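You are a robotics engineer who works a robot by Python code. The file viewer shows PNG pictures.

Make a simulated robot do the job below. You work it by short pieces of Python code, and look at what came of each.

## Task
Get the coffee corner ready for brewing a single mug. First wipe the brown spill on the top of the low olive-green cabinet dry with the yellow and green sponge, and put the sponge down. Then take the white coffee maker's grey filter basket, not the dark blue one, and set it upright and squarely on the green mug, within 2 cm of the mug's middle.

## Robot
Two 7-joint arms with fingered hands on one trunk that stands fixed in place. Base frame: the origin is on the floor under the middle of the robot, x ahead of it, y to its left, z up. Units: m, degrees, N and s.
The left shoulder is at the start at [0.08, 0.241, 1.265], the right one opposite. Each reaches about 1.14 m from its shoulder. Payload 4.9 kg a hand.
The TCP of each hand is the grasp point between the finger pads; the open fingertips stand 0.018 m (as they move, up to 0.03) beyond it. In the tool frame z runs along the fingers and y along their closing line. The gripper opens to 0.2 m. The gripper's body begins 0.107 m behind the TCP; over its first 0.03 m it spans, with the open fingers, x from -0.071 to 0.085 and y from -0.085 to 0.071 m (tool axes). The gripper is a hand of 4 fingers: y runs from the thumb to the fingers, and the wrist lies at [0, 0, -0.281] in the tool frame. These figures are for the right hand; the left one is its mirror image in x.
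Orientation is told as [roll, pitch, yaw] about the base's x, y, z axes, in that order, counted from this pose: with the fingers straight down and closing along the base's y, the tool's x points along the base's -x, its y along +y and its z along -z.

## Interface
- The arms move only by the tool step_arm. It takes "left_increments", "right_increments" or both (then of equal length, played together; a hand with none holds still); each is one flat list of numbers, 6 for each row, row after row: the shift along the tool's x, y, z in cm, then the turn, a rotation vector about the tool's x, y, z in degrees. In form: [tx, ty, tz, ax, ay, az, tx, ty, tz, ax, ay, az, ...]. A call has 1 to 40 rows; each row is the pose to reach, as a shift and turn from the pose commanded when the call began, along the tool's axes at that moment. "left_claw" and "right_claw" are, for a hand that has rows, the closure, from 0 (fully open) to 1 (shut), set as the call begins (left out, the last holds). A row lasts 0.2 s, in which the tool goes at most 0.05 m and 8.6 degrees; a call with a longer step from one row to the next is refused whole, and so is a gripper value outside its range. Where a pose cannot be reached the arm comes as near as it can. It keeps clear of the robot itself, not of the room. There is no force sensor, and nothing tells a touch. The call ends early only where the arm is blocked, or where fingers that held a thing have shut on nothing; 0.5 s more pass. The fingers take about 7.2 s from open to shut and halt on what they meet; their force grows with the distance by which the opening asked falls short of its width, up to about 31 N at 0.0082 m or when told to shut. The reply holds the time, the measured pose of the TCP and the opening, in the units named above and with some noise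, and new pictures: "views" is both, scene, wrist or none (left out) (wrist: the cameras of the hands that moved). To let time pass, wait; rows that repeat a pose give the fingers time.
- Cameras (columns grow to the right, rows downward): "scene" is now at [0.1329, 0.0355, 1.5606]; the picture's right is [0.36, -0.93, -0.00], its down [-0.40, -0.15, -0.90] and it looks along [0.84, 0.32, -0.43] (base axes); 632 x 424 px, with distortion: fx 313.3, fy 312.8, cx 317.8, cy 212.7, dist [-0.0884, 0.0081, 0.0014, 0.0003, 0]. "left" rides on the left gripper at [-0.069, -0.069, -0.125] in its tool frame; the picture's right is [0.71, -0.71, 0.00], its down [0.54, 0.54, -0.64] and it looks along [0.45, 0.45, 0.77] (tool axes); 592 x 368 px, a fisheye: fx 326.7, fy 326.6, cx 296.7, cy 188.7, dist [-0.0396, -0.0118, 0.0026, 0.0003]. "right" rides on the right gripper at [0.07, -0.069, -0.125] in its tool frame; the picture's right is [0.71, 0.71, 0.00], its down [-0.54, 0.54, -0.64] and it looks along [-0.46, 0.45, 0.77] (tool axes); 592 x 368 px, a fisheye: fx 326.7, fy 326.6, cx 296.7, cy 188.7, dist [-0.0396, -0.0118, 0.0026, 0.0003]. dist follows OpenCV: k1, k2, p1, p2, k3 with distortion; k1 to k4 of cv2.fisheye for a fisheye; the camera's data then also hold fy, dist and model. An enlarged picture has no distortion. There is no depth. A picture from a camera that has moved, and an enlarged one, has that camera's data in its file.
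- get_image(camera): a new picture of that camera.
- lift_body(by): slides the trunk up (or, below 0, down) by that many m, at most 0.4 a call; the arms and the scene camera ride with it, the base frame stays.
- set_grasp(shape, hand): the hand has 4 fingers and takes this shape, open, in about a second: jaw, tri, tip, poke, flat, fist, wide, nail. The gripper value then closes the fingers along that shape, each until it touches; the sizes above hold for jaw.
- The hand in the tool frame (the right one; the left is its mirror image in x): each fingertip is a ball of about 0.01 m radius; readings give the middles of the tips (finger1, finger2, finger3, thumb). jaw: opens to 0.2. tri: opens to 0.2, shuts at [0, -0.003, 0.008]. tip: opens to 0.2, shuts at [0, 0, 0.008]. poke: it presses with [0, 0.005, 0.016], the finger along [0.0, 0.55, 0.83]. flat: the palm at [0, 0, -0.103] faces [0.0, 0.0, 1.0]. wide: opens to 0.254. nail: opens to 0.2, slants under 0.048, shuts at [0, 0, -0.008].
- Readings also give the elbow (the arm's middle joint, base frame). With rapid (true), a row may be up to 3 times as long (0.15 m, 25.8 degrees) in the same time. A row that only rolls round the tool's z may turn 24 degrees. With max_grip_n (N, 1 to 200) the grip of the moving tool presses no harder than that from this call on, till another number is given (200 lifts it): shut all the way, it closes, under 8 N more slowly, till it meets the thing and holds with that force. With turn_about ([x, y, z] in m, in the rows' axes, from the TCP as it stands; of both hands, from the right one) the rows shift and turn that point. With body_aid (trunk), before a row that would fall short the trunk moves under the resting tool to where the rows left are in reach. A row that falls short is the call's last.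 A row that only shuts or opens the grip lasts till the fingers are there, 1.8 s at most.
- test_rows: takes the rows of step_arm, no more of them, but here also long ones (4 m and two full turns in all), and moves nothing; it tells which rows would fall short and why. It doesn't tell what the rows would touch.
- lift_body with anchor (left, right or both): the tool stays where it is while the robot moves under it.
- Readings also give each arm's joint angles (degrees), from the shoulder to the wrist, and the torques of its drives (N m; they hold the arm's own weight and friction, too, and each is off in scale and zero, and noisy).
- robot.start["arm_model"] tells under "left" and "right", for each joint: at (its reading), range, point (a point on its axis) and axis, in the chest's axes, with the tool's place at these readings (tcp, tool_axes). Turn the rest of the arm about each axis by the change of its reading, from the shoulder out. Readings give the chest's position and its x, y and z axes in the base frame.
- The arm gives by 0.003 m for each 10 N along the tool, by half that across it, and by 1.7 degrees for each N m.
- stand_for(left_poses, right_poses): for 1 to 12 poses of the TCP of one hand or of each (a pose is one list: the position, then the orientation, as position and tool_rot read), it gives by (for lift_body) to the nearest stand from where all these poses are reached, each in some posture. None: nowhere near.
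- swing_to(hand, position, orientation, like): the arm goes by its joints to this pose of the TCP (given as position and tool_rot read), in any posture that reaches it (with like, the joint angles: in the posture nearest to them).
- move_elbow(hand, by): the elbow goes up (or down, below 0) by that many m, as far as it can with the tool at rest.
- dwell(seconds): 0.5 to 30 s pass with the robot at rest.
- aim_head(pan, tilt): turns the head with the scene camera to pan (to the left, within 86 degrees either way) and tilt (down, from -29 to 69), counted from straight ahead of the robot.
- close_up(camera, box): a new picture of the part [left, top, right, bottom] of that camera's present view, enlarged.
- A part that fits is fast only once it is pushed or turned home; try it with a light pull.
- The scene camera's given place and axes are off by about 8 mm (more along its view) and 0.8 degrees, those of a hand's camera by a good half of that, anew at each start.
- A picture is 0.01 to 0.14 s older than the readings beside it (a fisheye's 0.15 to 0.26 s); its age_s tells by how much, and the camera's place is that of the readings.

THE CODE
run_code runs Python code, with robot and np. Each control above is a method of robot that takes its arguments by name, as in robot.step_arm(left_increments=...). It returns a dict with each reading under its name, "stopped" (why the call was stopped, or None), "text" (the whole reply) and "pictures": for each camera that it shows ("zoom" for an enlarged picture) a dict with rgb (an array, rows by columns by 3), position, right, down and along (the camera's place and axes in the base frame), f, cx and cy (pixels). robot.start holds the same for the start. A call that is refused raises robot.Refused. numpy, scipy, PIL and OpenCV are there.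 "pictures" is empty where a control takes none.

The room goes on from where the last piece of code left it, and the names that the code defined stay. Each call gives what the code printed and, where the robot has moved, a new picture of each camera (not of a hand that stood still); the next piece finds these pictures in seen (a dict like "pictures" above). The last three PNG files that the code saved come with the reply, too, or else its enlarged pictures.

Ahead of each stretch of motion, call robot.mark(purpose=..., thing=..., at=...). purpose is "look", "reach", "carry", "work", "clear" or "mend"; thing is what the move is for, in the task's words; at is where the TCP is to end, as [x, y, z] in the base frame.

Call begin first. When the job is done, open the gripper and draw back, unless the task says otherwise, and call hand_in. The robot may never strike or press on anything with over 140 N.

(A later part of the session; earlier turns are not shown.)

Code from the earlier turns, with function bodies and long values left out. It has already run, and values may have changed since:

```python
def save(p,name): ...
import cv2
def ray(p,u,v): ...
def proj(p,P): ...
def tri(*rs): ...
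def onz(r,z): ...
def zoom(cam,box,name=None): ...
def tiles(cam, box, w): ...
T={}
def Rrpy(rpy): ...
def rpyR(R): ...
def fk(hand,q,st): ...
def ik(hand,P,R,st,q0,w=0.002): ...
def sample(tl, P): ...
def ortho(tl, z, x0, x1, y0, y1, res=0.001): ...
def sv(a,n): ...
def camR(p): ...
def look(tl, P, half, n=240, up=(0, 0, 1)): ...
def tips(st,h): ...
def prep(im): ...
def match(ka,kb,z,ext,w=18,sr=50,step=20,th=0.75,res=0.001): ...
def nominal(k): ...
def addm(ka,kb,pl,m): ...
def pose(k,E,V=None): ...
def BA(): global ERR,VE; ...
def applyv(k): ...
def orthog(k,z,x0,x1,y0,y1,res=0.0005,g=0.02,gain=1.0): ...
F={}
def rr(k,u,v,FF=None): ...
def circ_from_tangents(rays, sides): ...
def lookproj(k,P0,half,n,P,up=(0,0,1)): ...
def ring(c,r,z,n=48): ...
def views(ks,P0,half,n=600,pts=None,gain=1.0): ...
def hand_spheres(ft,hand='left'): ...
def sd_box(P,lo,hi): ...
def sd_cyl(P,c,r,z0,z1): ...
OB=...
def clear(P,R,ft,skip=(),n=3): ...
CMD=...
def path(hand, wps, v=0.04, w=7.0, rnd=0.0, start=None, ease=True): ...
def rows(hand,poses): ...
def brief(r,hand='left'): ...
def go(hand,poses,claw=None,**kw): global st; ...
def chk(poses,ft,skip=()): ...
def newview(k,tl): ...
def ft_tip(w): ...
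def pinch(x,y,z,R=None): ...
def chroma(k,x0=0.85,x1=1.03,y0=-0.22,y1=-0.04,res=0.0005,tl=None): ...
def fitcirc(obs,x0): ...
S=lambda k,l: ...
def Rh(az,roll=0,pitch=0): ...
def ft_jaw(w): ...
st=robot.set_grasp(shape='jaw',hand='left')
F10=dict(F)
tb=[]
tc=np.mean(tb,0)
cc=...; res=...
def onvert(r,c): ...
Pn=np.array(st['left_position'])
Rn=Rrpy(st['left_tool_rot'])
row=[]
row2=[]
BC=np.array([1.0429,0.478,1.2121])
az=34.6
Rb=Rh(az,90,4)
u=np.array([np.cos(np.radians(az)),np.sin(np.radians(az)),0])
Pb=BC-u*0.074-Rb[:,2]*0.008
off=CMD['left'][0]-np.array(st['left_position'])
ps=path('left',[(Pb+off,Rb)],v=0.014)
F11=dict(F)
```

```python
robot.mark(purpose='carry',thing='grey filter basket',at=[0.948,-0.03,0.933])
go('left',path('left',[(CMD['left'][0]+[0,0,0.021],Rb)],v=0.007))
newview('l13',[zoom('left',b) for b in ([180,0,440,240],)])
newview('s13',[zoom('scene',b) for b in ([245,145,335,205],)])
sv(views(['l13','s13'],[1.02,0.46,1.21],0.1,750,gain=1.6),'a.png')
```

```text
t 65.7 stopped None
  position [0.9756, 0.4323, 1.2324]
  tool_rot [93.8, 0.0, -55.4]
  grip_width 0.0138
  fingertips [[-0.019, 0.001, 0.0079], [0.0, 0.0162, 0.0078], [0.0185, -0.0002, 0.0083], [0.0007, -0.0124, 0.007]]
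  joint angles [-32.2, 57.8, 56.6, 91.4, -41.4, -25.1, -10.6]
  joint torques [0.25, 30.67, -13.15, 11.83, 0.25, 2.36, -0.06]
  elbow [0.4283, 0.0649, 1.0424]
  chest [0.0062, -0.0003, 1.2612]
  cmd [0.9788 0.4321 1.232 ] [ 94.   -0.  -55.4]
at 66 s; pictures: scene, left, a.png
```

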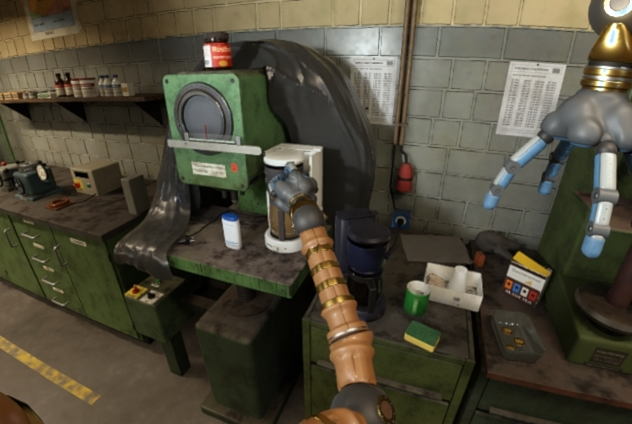

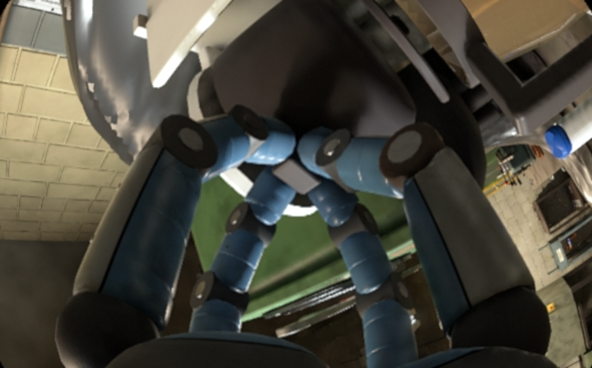

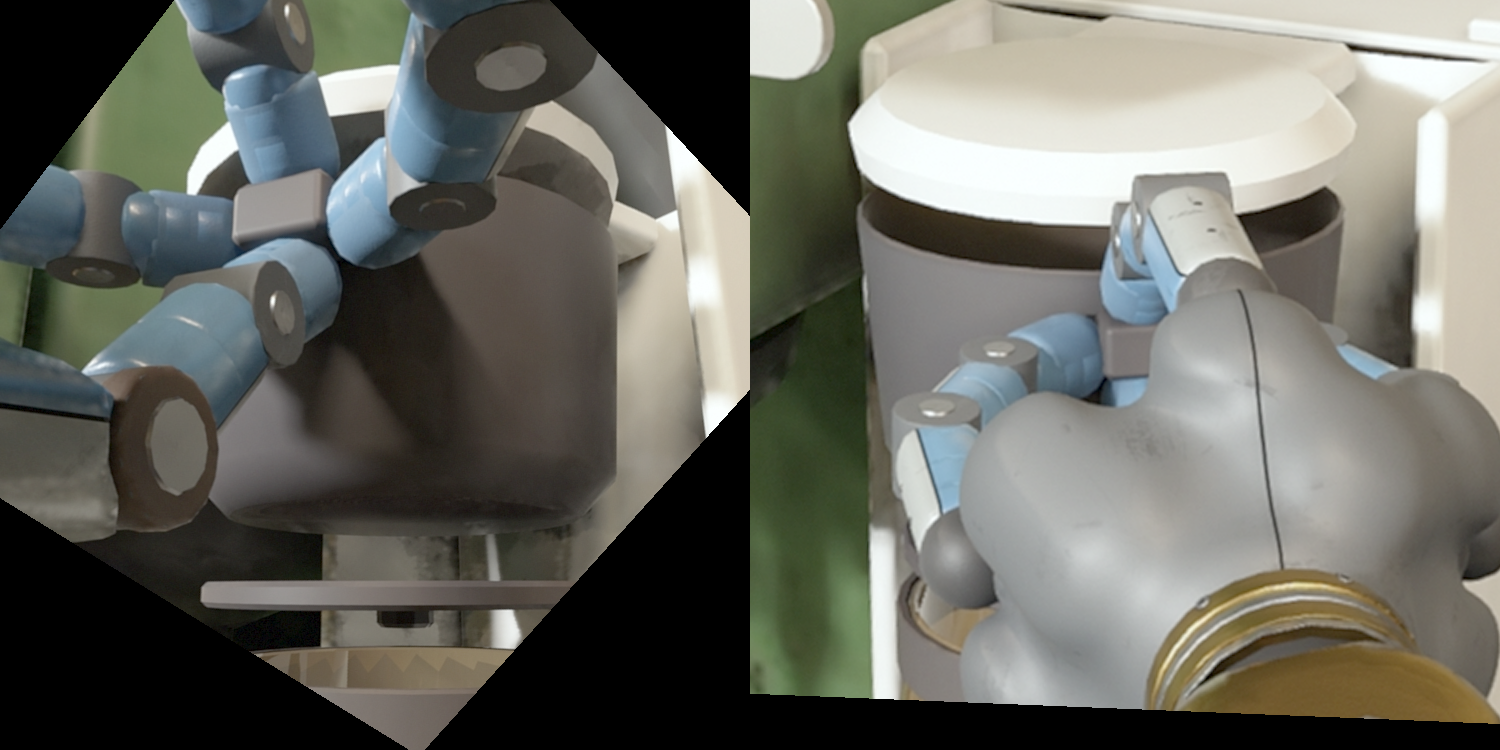

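```python
Pn=np.array(st['left_position']);Rn=Rrpy(st['left_tool_rot'])
bt=Rn.T@(BC+[0,0,0.0185]-Pn);print(bt)
def bpose(c,az,pitch=5): R=Rh(az,90,pitch);return (np.array(c)-R@bt,R)
MUG=np.array([1.0285,-0.0105,0.875])
wps=[bpose([0.965,0.447,1.231],33,4.5)+(0.02,),bpose([0.945,0.33,1.228],30),bpose([0.96,0.10,1.205],22),bpose([1.0,-0.015,1.15],17),bpose(MUG+[0.002,0,0.057+0.025],15)]
ps=path('left',wps,v=0.03,rnd=1.5);chk(ps,st['left_fingertips'],skip=('whead',))
d={}
for P,R in ps:
    c=P+R@bt;W=np.vstack([ring(c,0.0655,c[2]+0.017),ring(c,0.06,c[2]-0.047),ring(c,0.051,c[2]-0.057)])
    for k,f in list(OB.items())+[('wall',lambda P:sd_box(P,[1.053,0.383,0.95],[1.2,0.397,1.29]))]: d[k]=min(d.get(k,9),round(float(f(W).min()),4))
print(sorted(d.items(),key=lambda a:a[1])[:8])
print(robot.test_rows(left_increments=rows('left',ps+[bpose(MUG+[0.002,0,0.055],15)]))['text'])
```

```text
[-0.0006 -0.0072  0.081 ]
29 rows [('chandle', 0.0312), ('mug', 0.0388), ('carafe', 0.0409), ('sponge', 0.0475), ('press', 0.064)]
[('whead', -0.0523), ('press', -0.0059), ('wall', 0.0129), ('carafe', 0.0184), ('blue', 0.0262), ('mug', 0.0278), ('chandle', 0.0358), ('caddy', 0.0505)]
every row is in reach
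left fingertips at the last pose, as now bent (base frame): [[0.962, -0.047, 0.931], [0.955, -0.029, 0.948], [0.952, -0.011, 0.931], [0.957, -0.029, 0.919]]
at 66 s; pictures: scene
```

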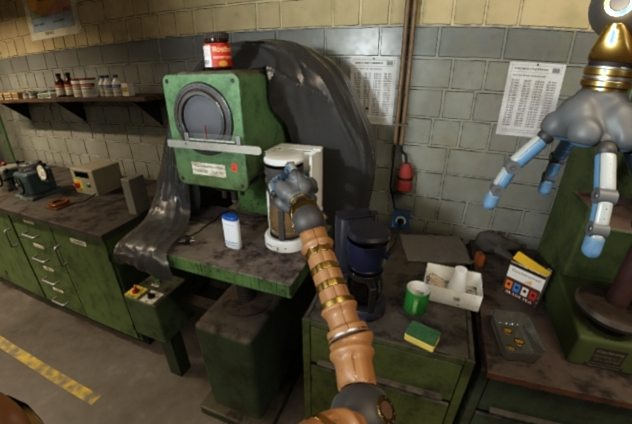

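```python
robot.mark(purpose='carry',thing='grey filter basket',at=list(map(float,bpose(MUG+[0,0,0.057],15)[0])))
go('left',ps)
newview('l14',[zoom('left',b) for b in ([180,0,440,240],[260,0,520,12])])
newview('s14',[zoom('scene',b) for b in ([375,245,470,325],)])
newview('r14',[zoom('right',b) for b in ([195,140,290,235],)])
Pn=np.array(st['left_position']);Rn=Rrpy(st['left_tool_rot']);c=Pn+Rn@bt;print(c)
sv(views(['l14','s14','r14'],MUG+[0,0,0.04],0.1,620,gain=1.7,pts=np.vstack([ring(c,0.0653,c[2]+0.017),ring(c,0.0505,c[2]-0.057),ring(MUG,0.038,MUG[2])])),'a.png')
```

```text
t 72.1 stopped None
  position [0.9483, -0.0308, 0.9591]
  tool_rot [95.0, 0.3, -75.0]
  grip_width 0.0138
  fingertips [[-0.019, 0.001, 0.0079], [0.0, 0.0162, 0.0078], [0.0185, -0.0002, 0.0083], [0.0007, -0.0124, 0.007]]
  joint angles [-55.2, 38.0, 45.2, 68.6, -114.6, -28.4, 85.4]
  joint torques [-0.49, 29.54, -6.95, 17.33, -1.1, 0.26, -0.08]
  elbow [0.2733, 0.012, 0.926]
  chest [0.0064, -0.0028, 1.2607]
  cmd [ 0.9518 -0.031   0.9571] [ 95.   0. -75.]
[ 1.027  -0.0103  0.959 ]
at 72 s; pictures: scene, left, a.png
```

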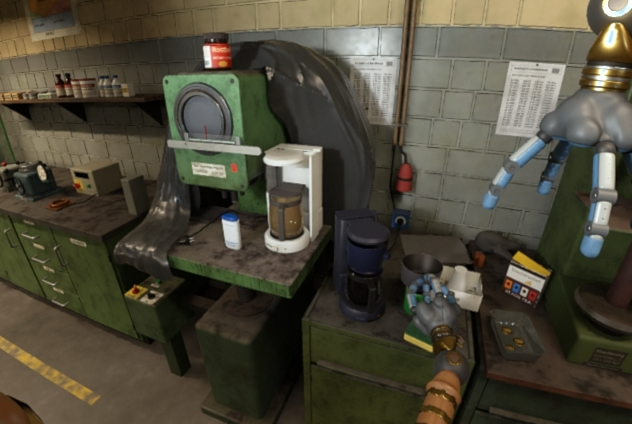

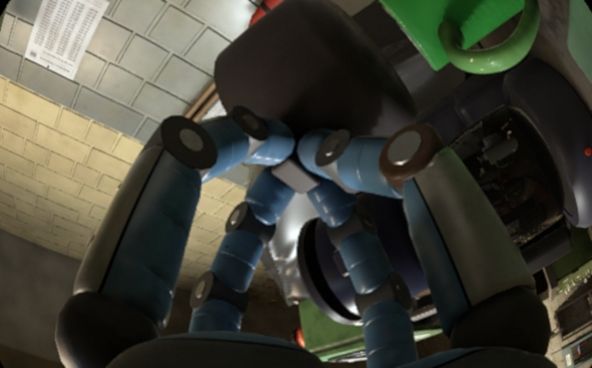

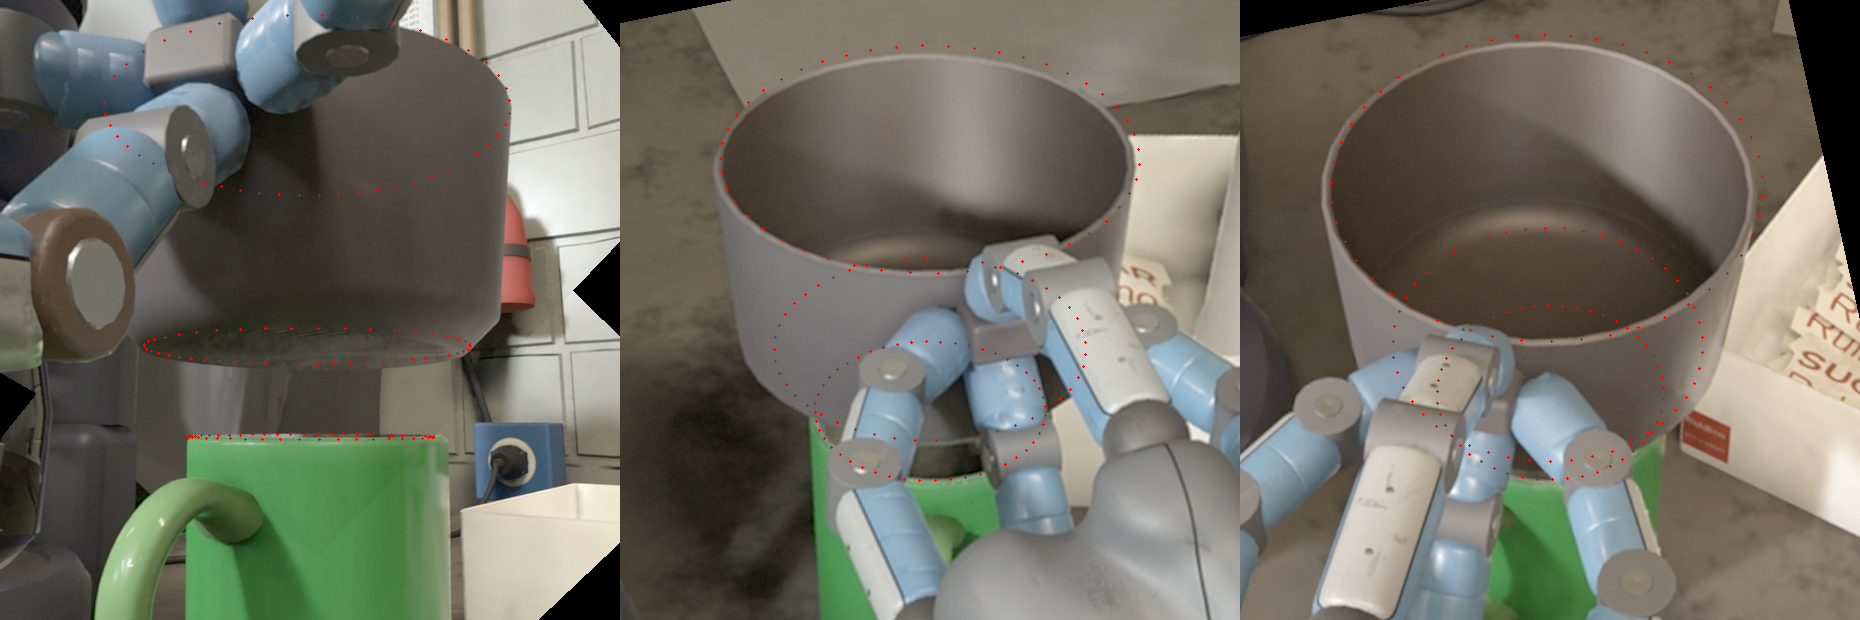

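```python
P0_,R_=CMD['left']
ps=[(P0_+np.array([0.003*a,-0.0025*a,-z]),R_) for a,z in ((0.4,0.006),(0.8,0.014),(1,0.021),(1,0.0255),(1,0.028))]
robot.mark(purpose='carry',thing='grey filter basket',at=list(map(float,ps[-1][0])))
go('left',ps)
newview('l15',[zoom('left',b) for b in ([180,0,440,240],[260,0,520,12])])
newview('s15',[zoom('scene',b) for b in ([375,245,470,325],)])
newview('r15',[zoom('right',b) for b in ([195,140,290,235],)])
sv(views(['l15','s15','r15'],MUG+[0,0,0.03],0.1,620,gain=1.7,pts=np.vstack([ring(MUG,0.0653,MUG[2]+0.074)])),'a.png')
```

```text
t 73.4 stopped None
  position [0.9523, -0.033, 0.9296]
  tool_rot [95.1, 0.3, -75.0]
  grip_width 0.0138
  fingertips [[-0.019, 0.001, 0.0079], [0.0, 0.0162, 0.0078], [0.0185, -0.0002, 0.0083], [0.0007, -0.0124, 0.007]]
  joint angles [-52.5, 37.4, 41.9, 63.9, -118.7, -30.6, 92.4]
  joint torques [0.31, 28.72, -6.61, 16.53, -1.19, -0.11, -0.02]
  elbow [0.2812, 0.0227, 0.9238]
  chest [0.0056, -0.0024, 1.2595]
  cmd [ 0.9548 -0.0335  0.9291] [ 95.   0. -75.]
at 73 s; pictures: scene, left, a.png
```

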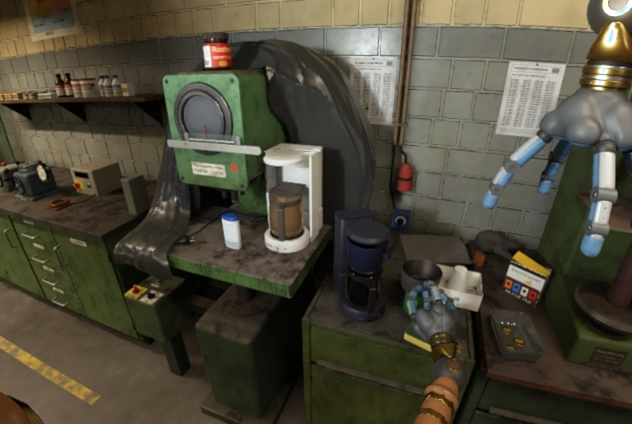

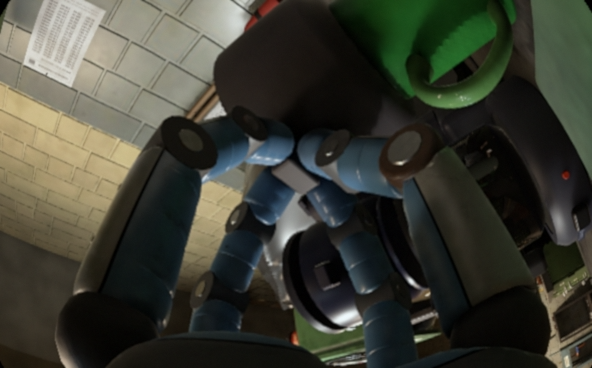

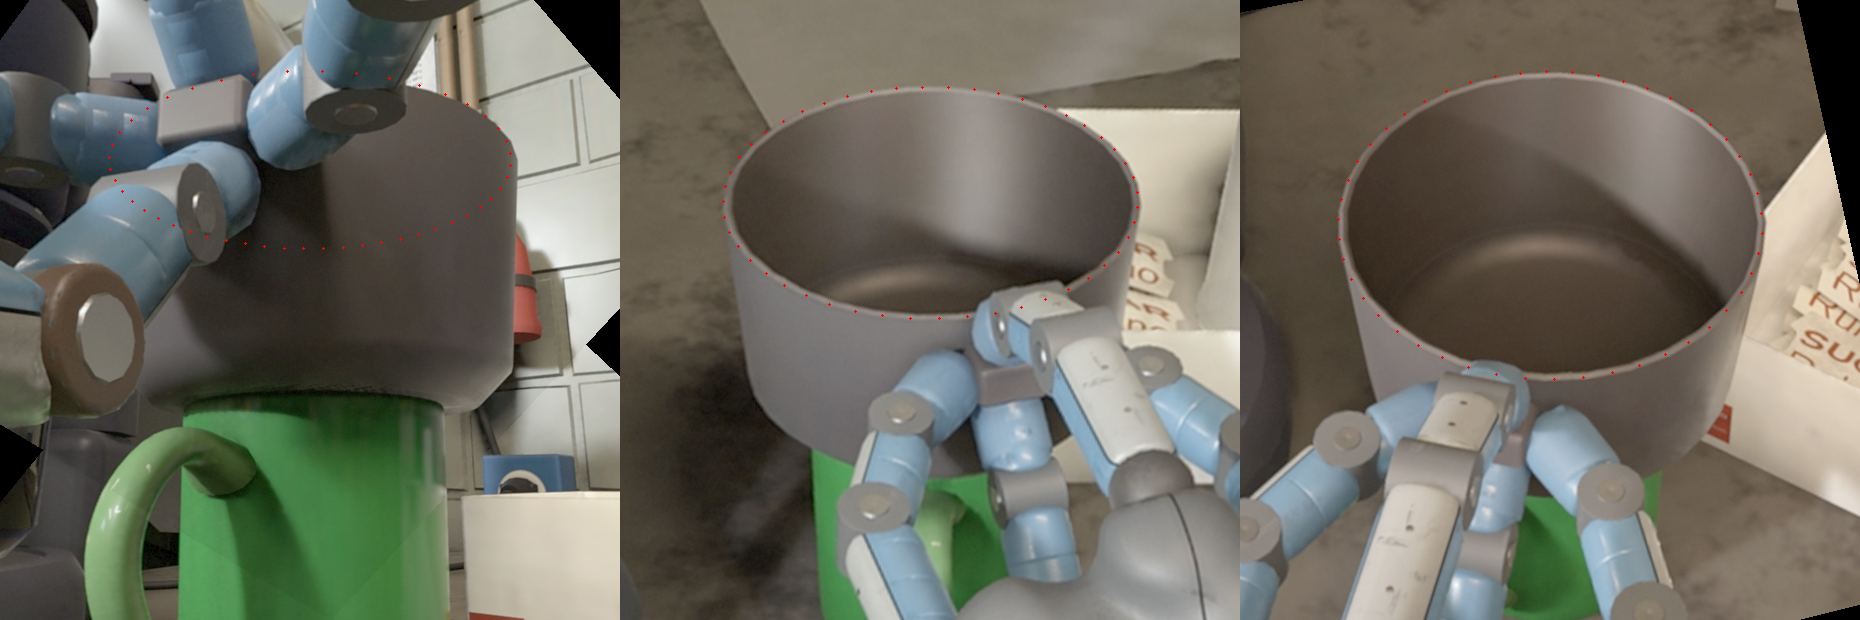

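```python
P0_,R_=CMD['left'];ub=np.array([np.cos(np.radians(15)),np.sin(np.radians(15)),0])
Pe=P0_-ub*0.17+[0,0,0.05]
robot.mark(purpose='clear',thing='grey filter basket',at=list(map(float,Pe)))
go('left',[CMD['left']],claw=0.78)
if st['left_grip_width']>0.038:
    ps=path('left',[(P0_-ub*0.035,R_,0.02),(Pe,R_)],v=0.035,rnd=0.8);chk(ps,ft_jaw(0.08))
    go('left',ps,claw=0.55)
newview('l16',[zoom('left',b) for b in ([200,0,420,12],)])
newview('s16',[zoom('scene',b) for b in ([375,245,470,325],[400,300,490,370],[150,120,560,390])])
newview('r16',[zoom('right',b) for b in ([195,140,290,235],[185,55,285,155])])
sv(views(['l16','s16','r16'],MUG+[0,0,0.0],0.12,620,gain=1.7,pts=np.vstack([ring(MUG,0.0653,MUG[2]+0.074),ring(MUG,0.039,0.78)])),'a.png')
sv(np.hstack([chroma(k) for k in ('r0','r16','s16')]),'b.png')
sv(views(['s4','s16'],[1.0,0.15,0.95],0.5,800,gain=1.4),'c.png')
```

```text
t 74.8 stopped None
  position [0.9524, -0.0329, 0.9297]
  tool_rot [95.1, 0.4, -75.0]
  grip_width 0.044
  fingertips [[-0.0322, 0.0003, 0.0081], [-0.0001, 0.0324, 0.008], [0.0313, -0.0008, 0.0077], [0.0001, -0.0311, 0.0087]]
  joint angles [-52.5, 37.4, 41.9, 63.9, -118.7, -30.5, 92.3]
  joint torques [-0.04, 28.78, -6.09, 16.35, -1.08, -0.12, -0.04]
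  elbow [0.2812, 0.0227, 0.9238]
  chest [0.0055, -0.0024, 1.2595]
  cmd [ 0.9548 -0.0335  0.9291] [ 95.   0. -75.]
8 rows [('mug', 0.0022), ('sponge', 0.0153), ('cab', 0.0463), ('bluehandle', 0.0492), ('blue', 0.0626)]
t 77.5 stopped None
  position [0.7886, -0.0772, 0.9793]
  tool_rot [95.1, 0.4, -75.0]
  grip_width 0.0903
  fingertips [[-0.0548, -0.0001, 0.0075], [0.0005, 0.0551, 0.008], [0.0552, 0.0003, 0.0081], [0.0001, -0.0549, 0.008]]
  joint angles [-82.4, 27.4, 56.1, 92.1, -100.3, -38.4, 69.3]
  joint torques [-0.31, 20.31, -6.5, 15.96, -1.36, 0.64, -0.01]
  elbow [0.1403, 0.018, 0.8744]
  chest [0.0048, -0.0018, 1.2602]
  cmd [ 0.7905 -0.0775  0.9791] [ 95.  -0. -75.]
at 77 s; pictures: scene, left, a.png, b.png, c.png
```

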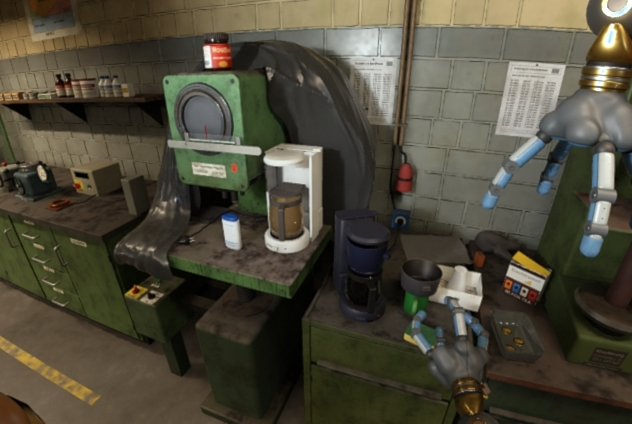

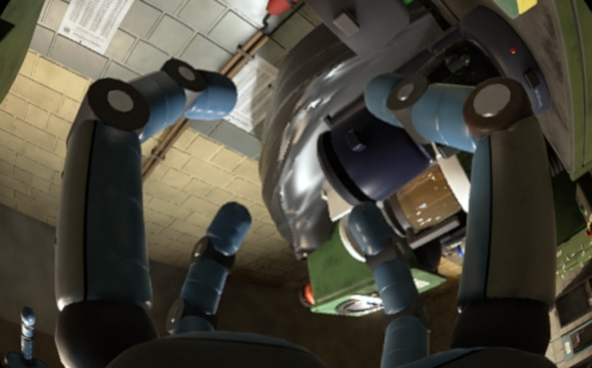

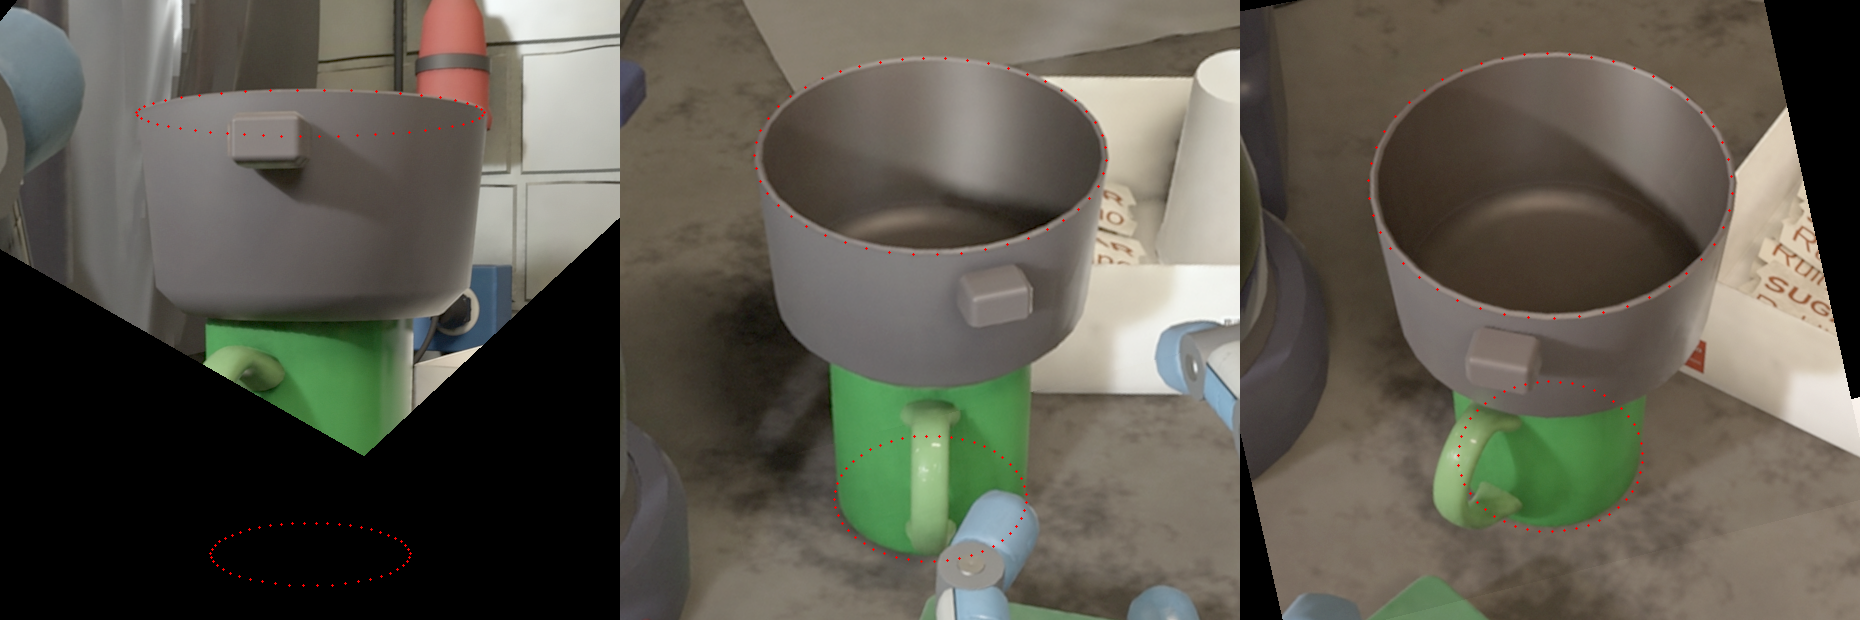

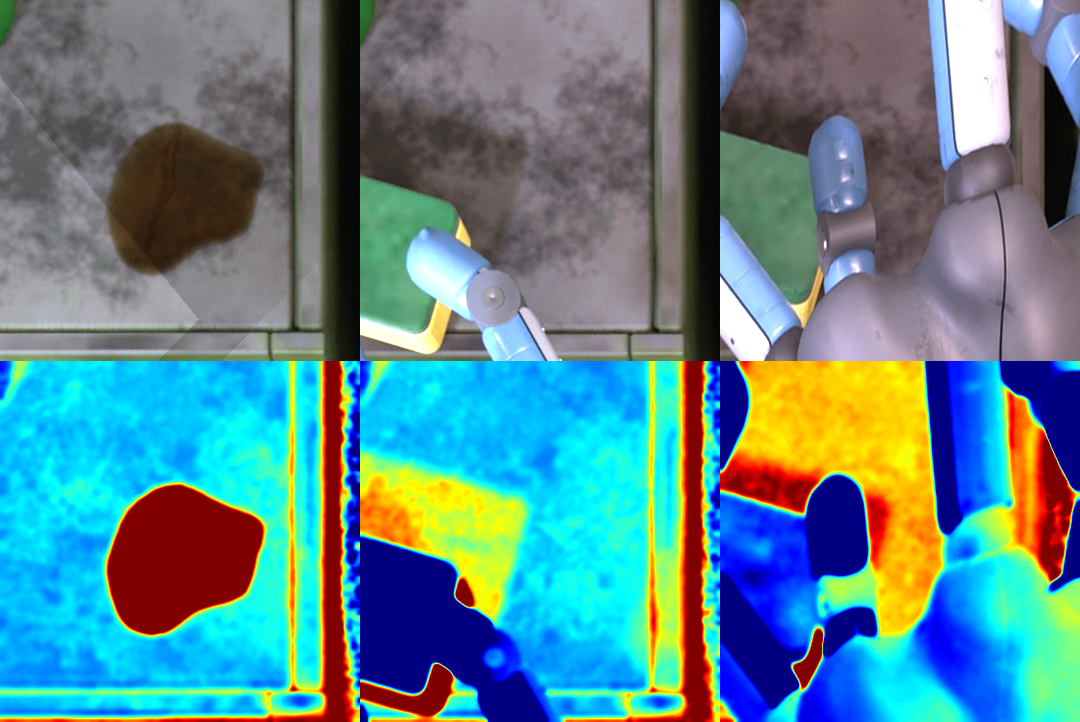

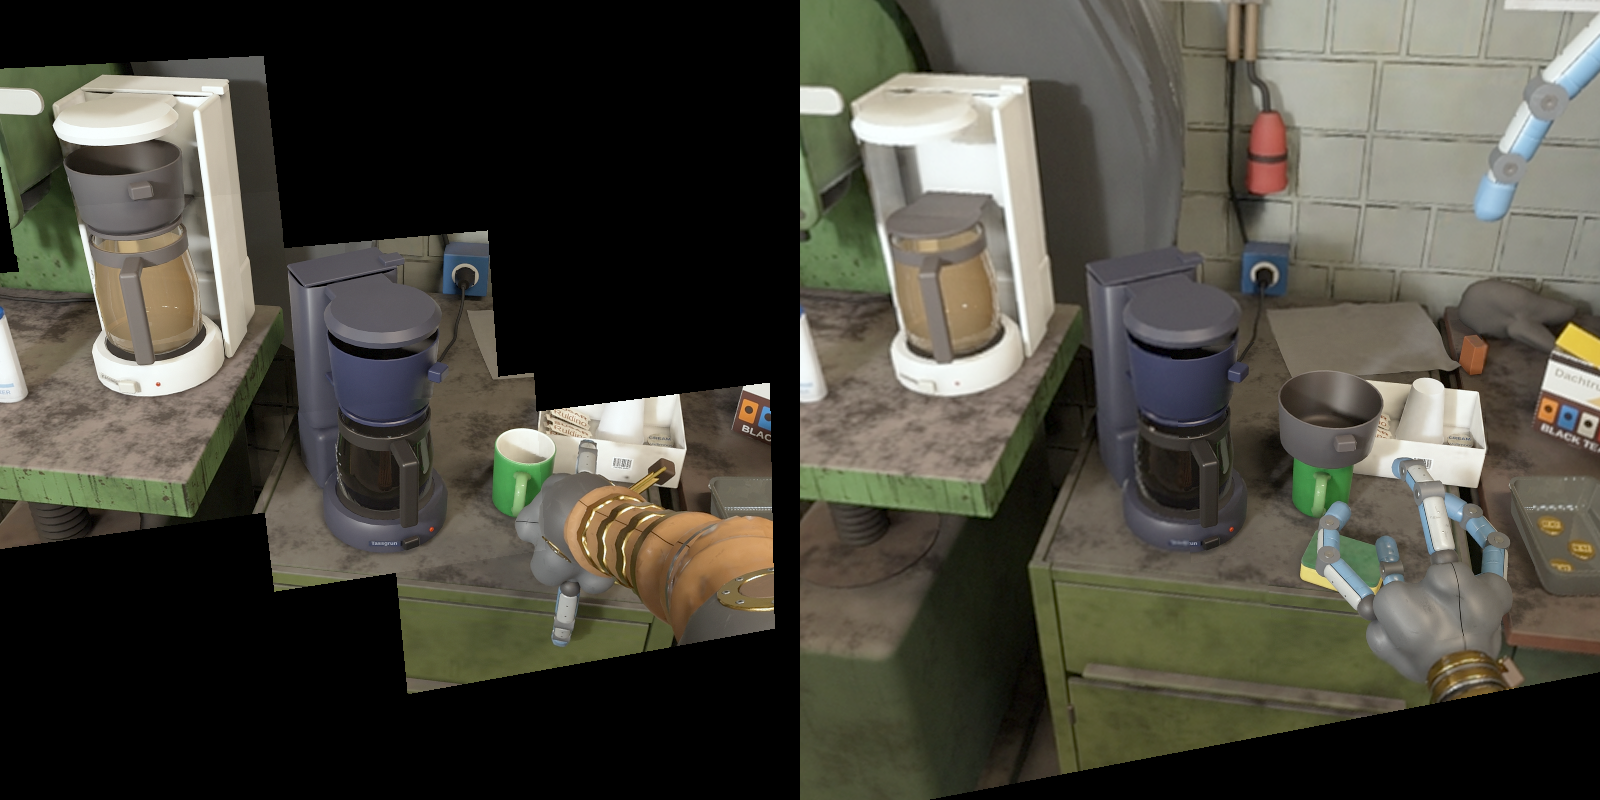

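Request:
hand_in()

```text
Handed in.
```

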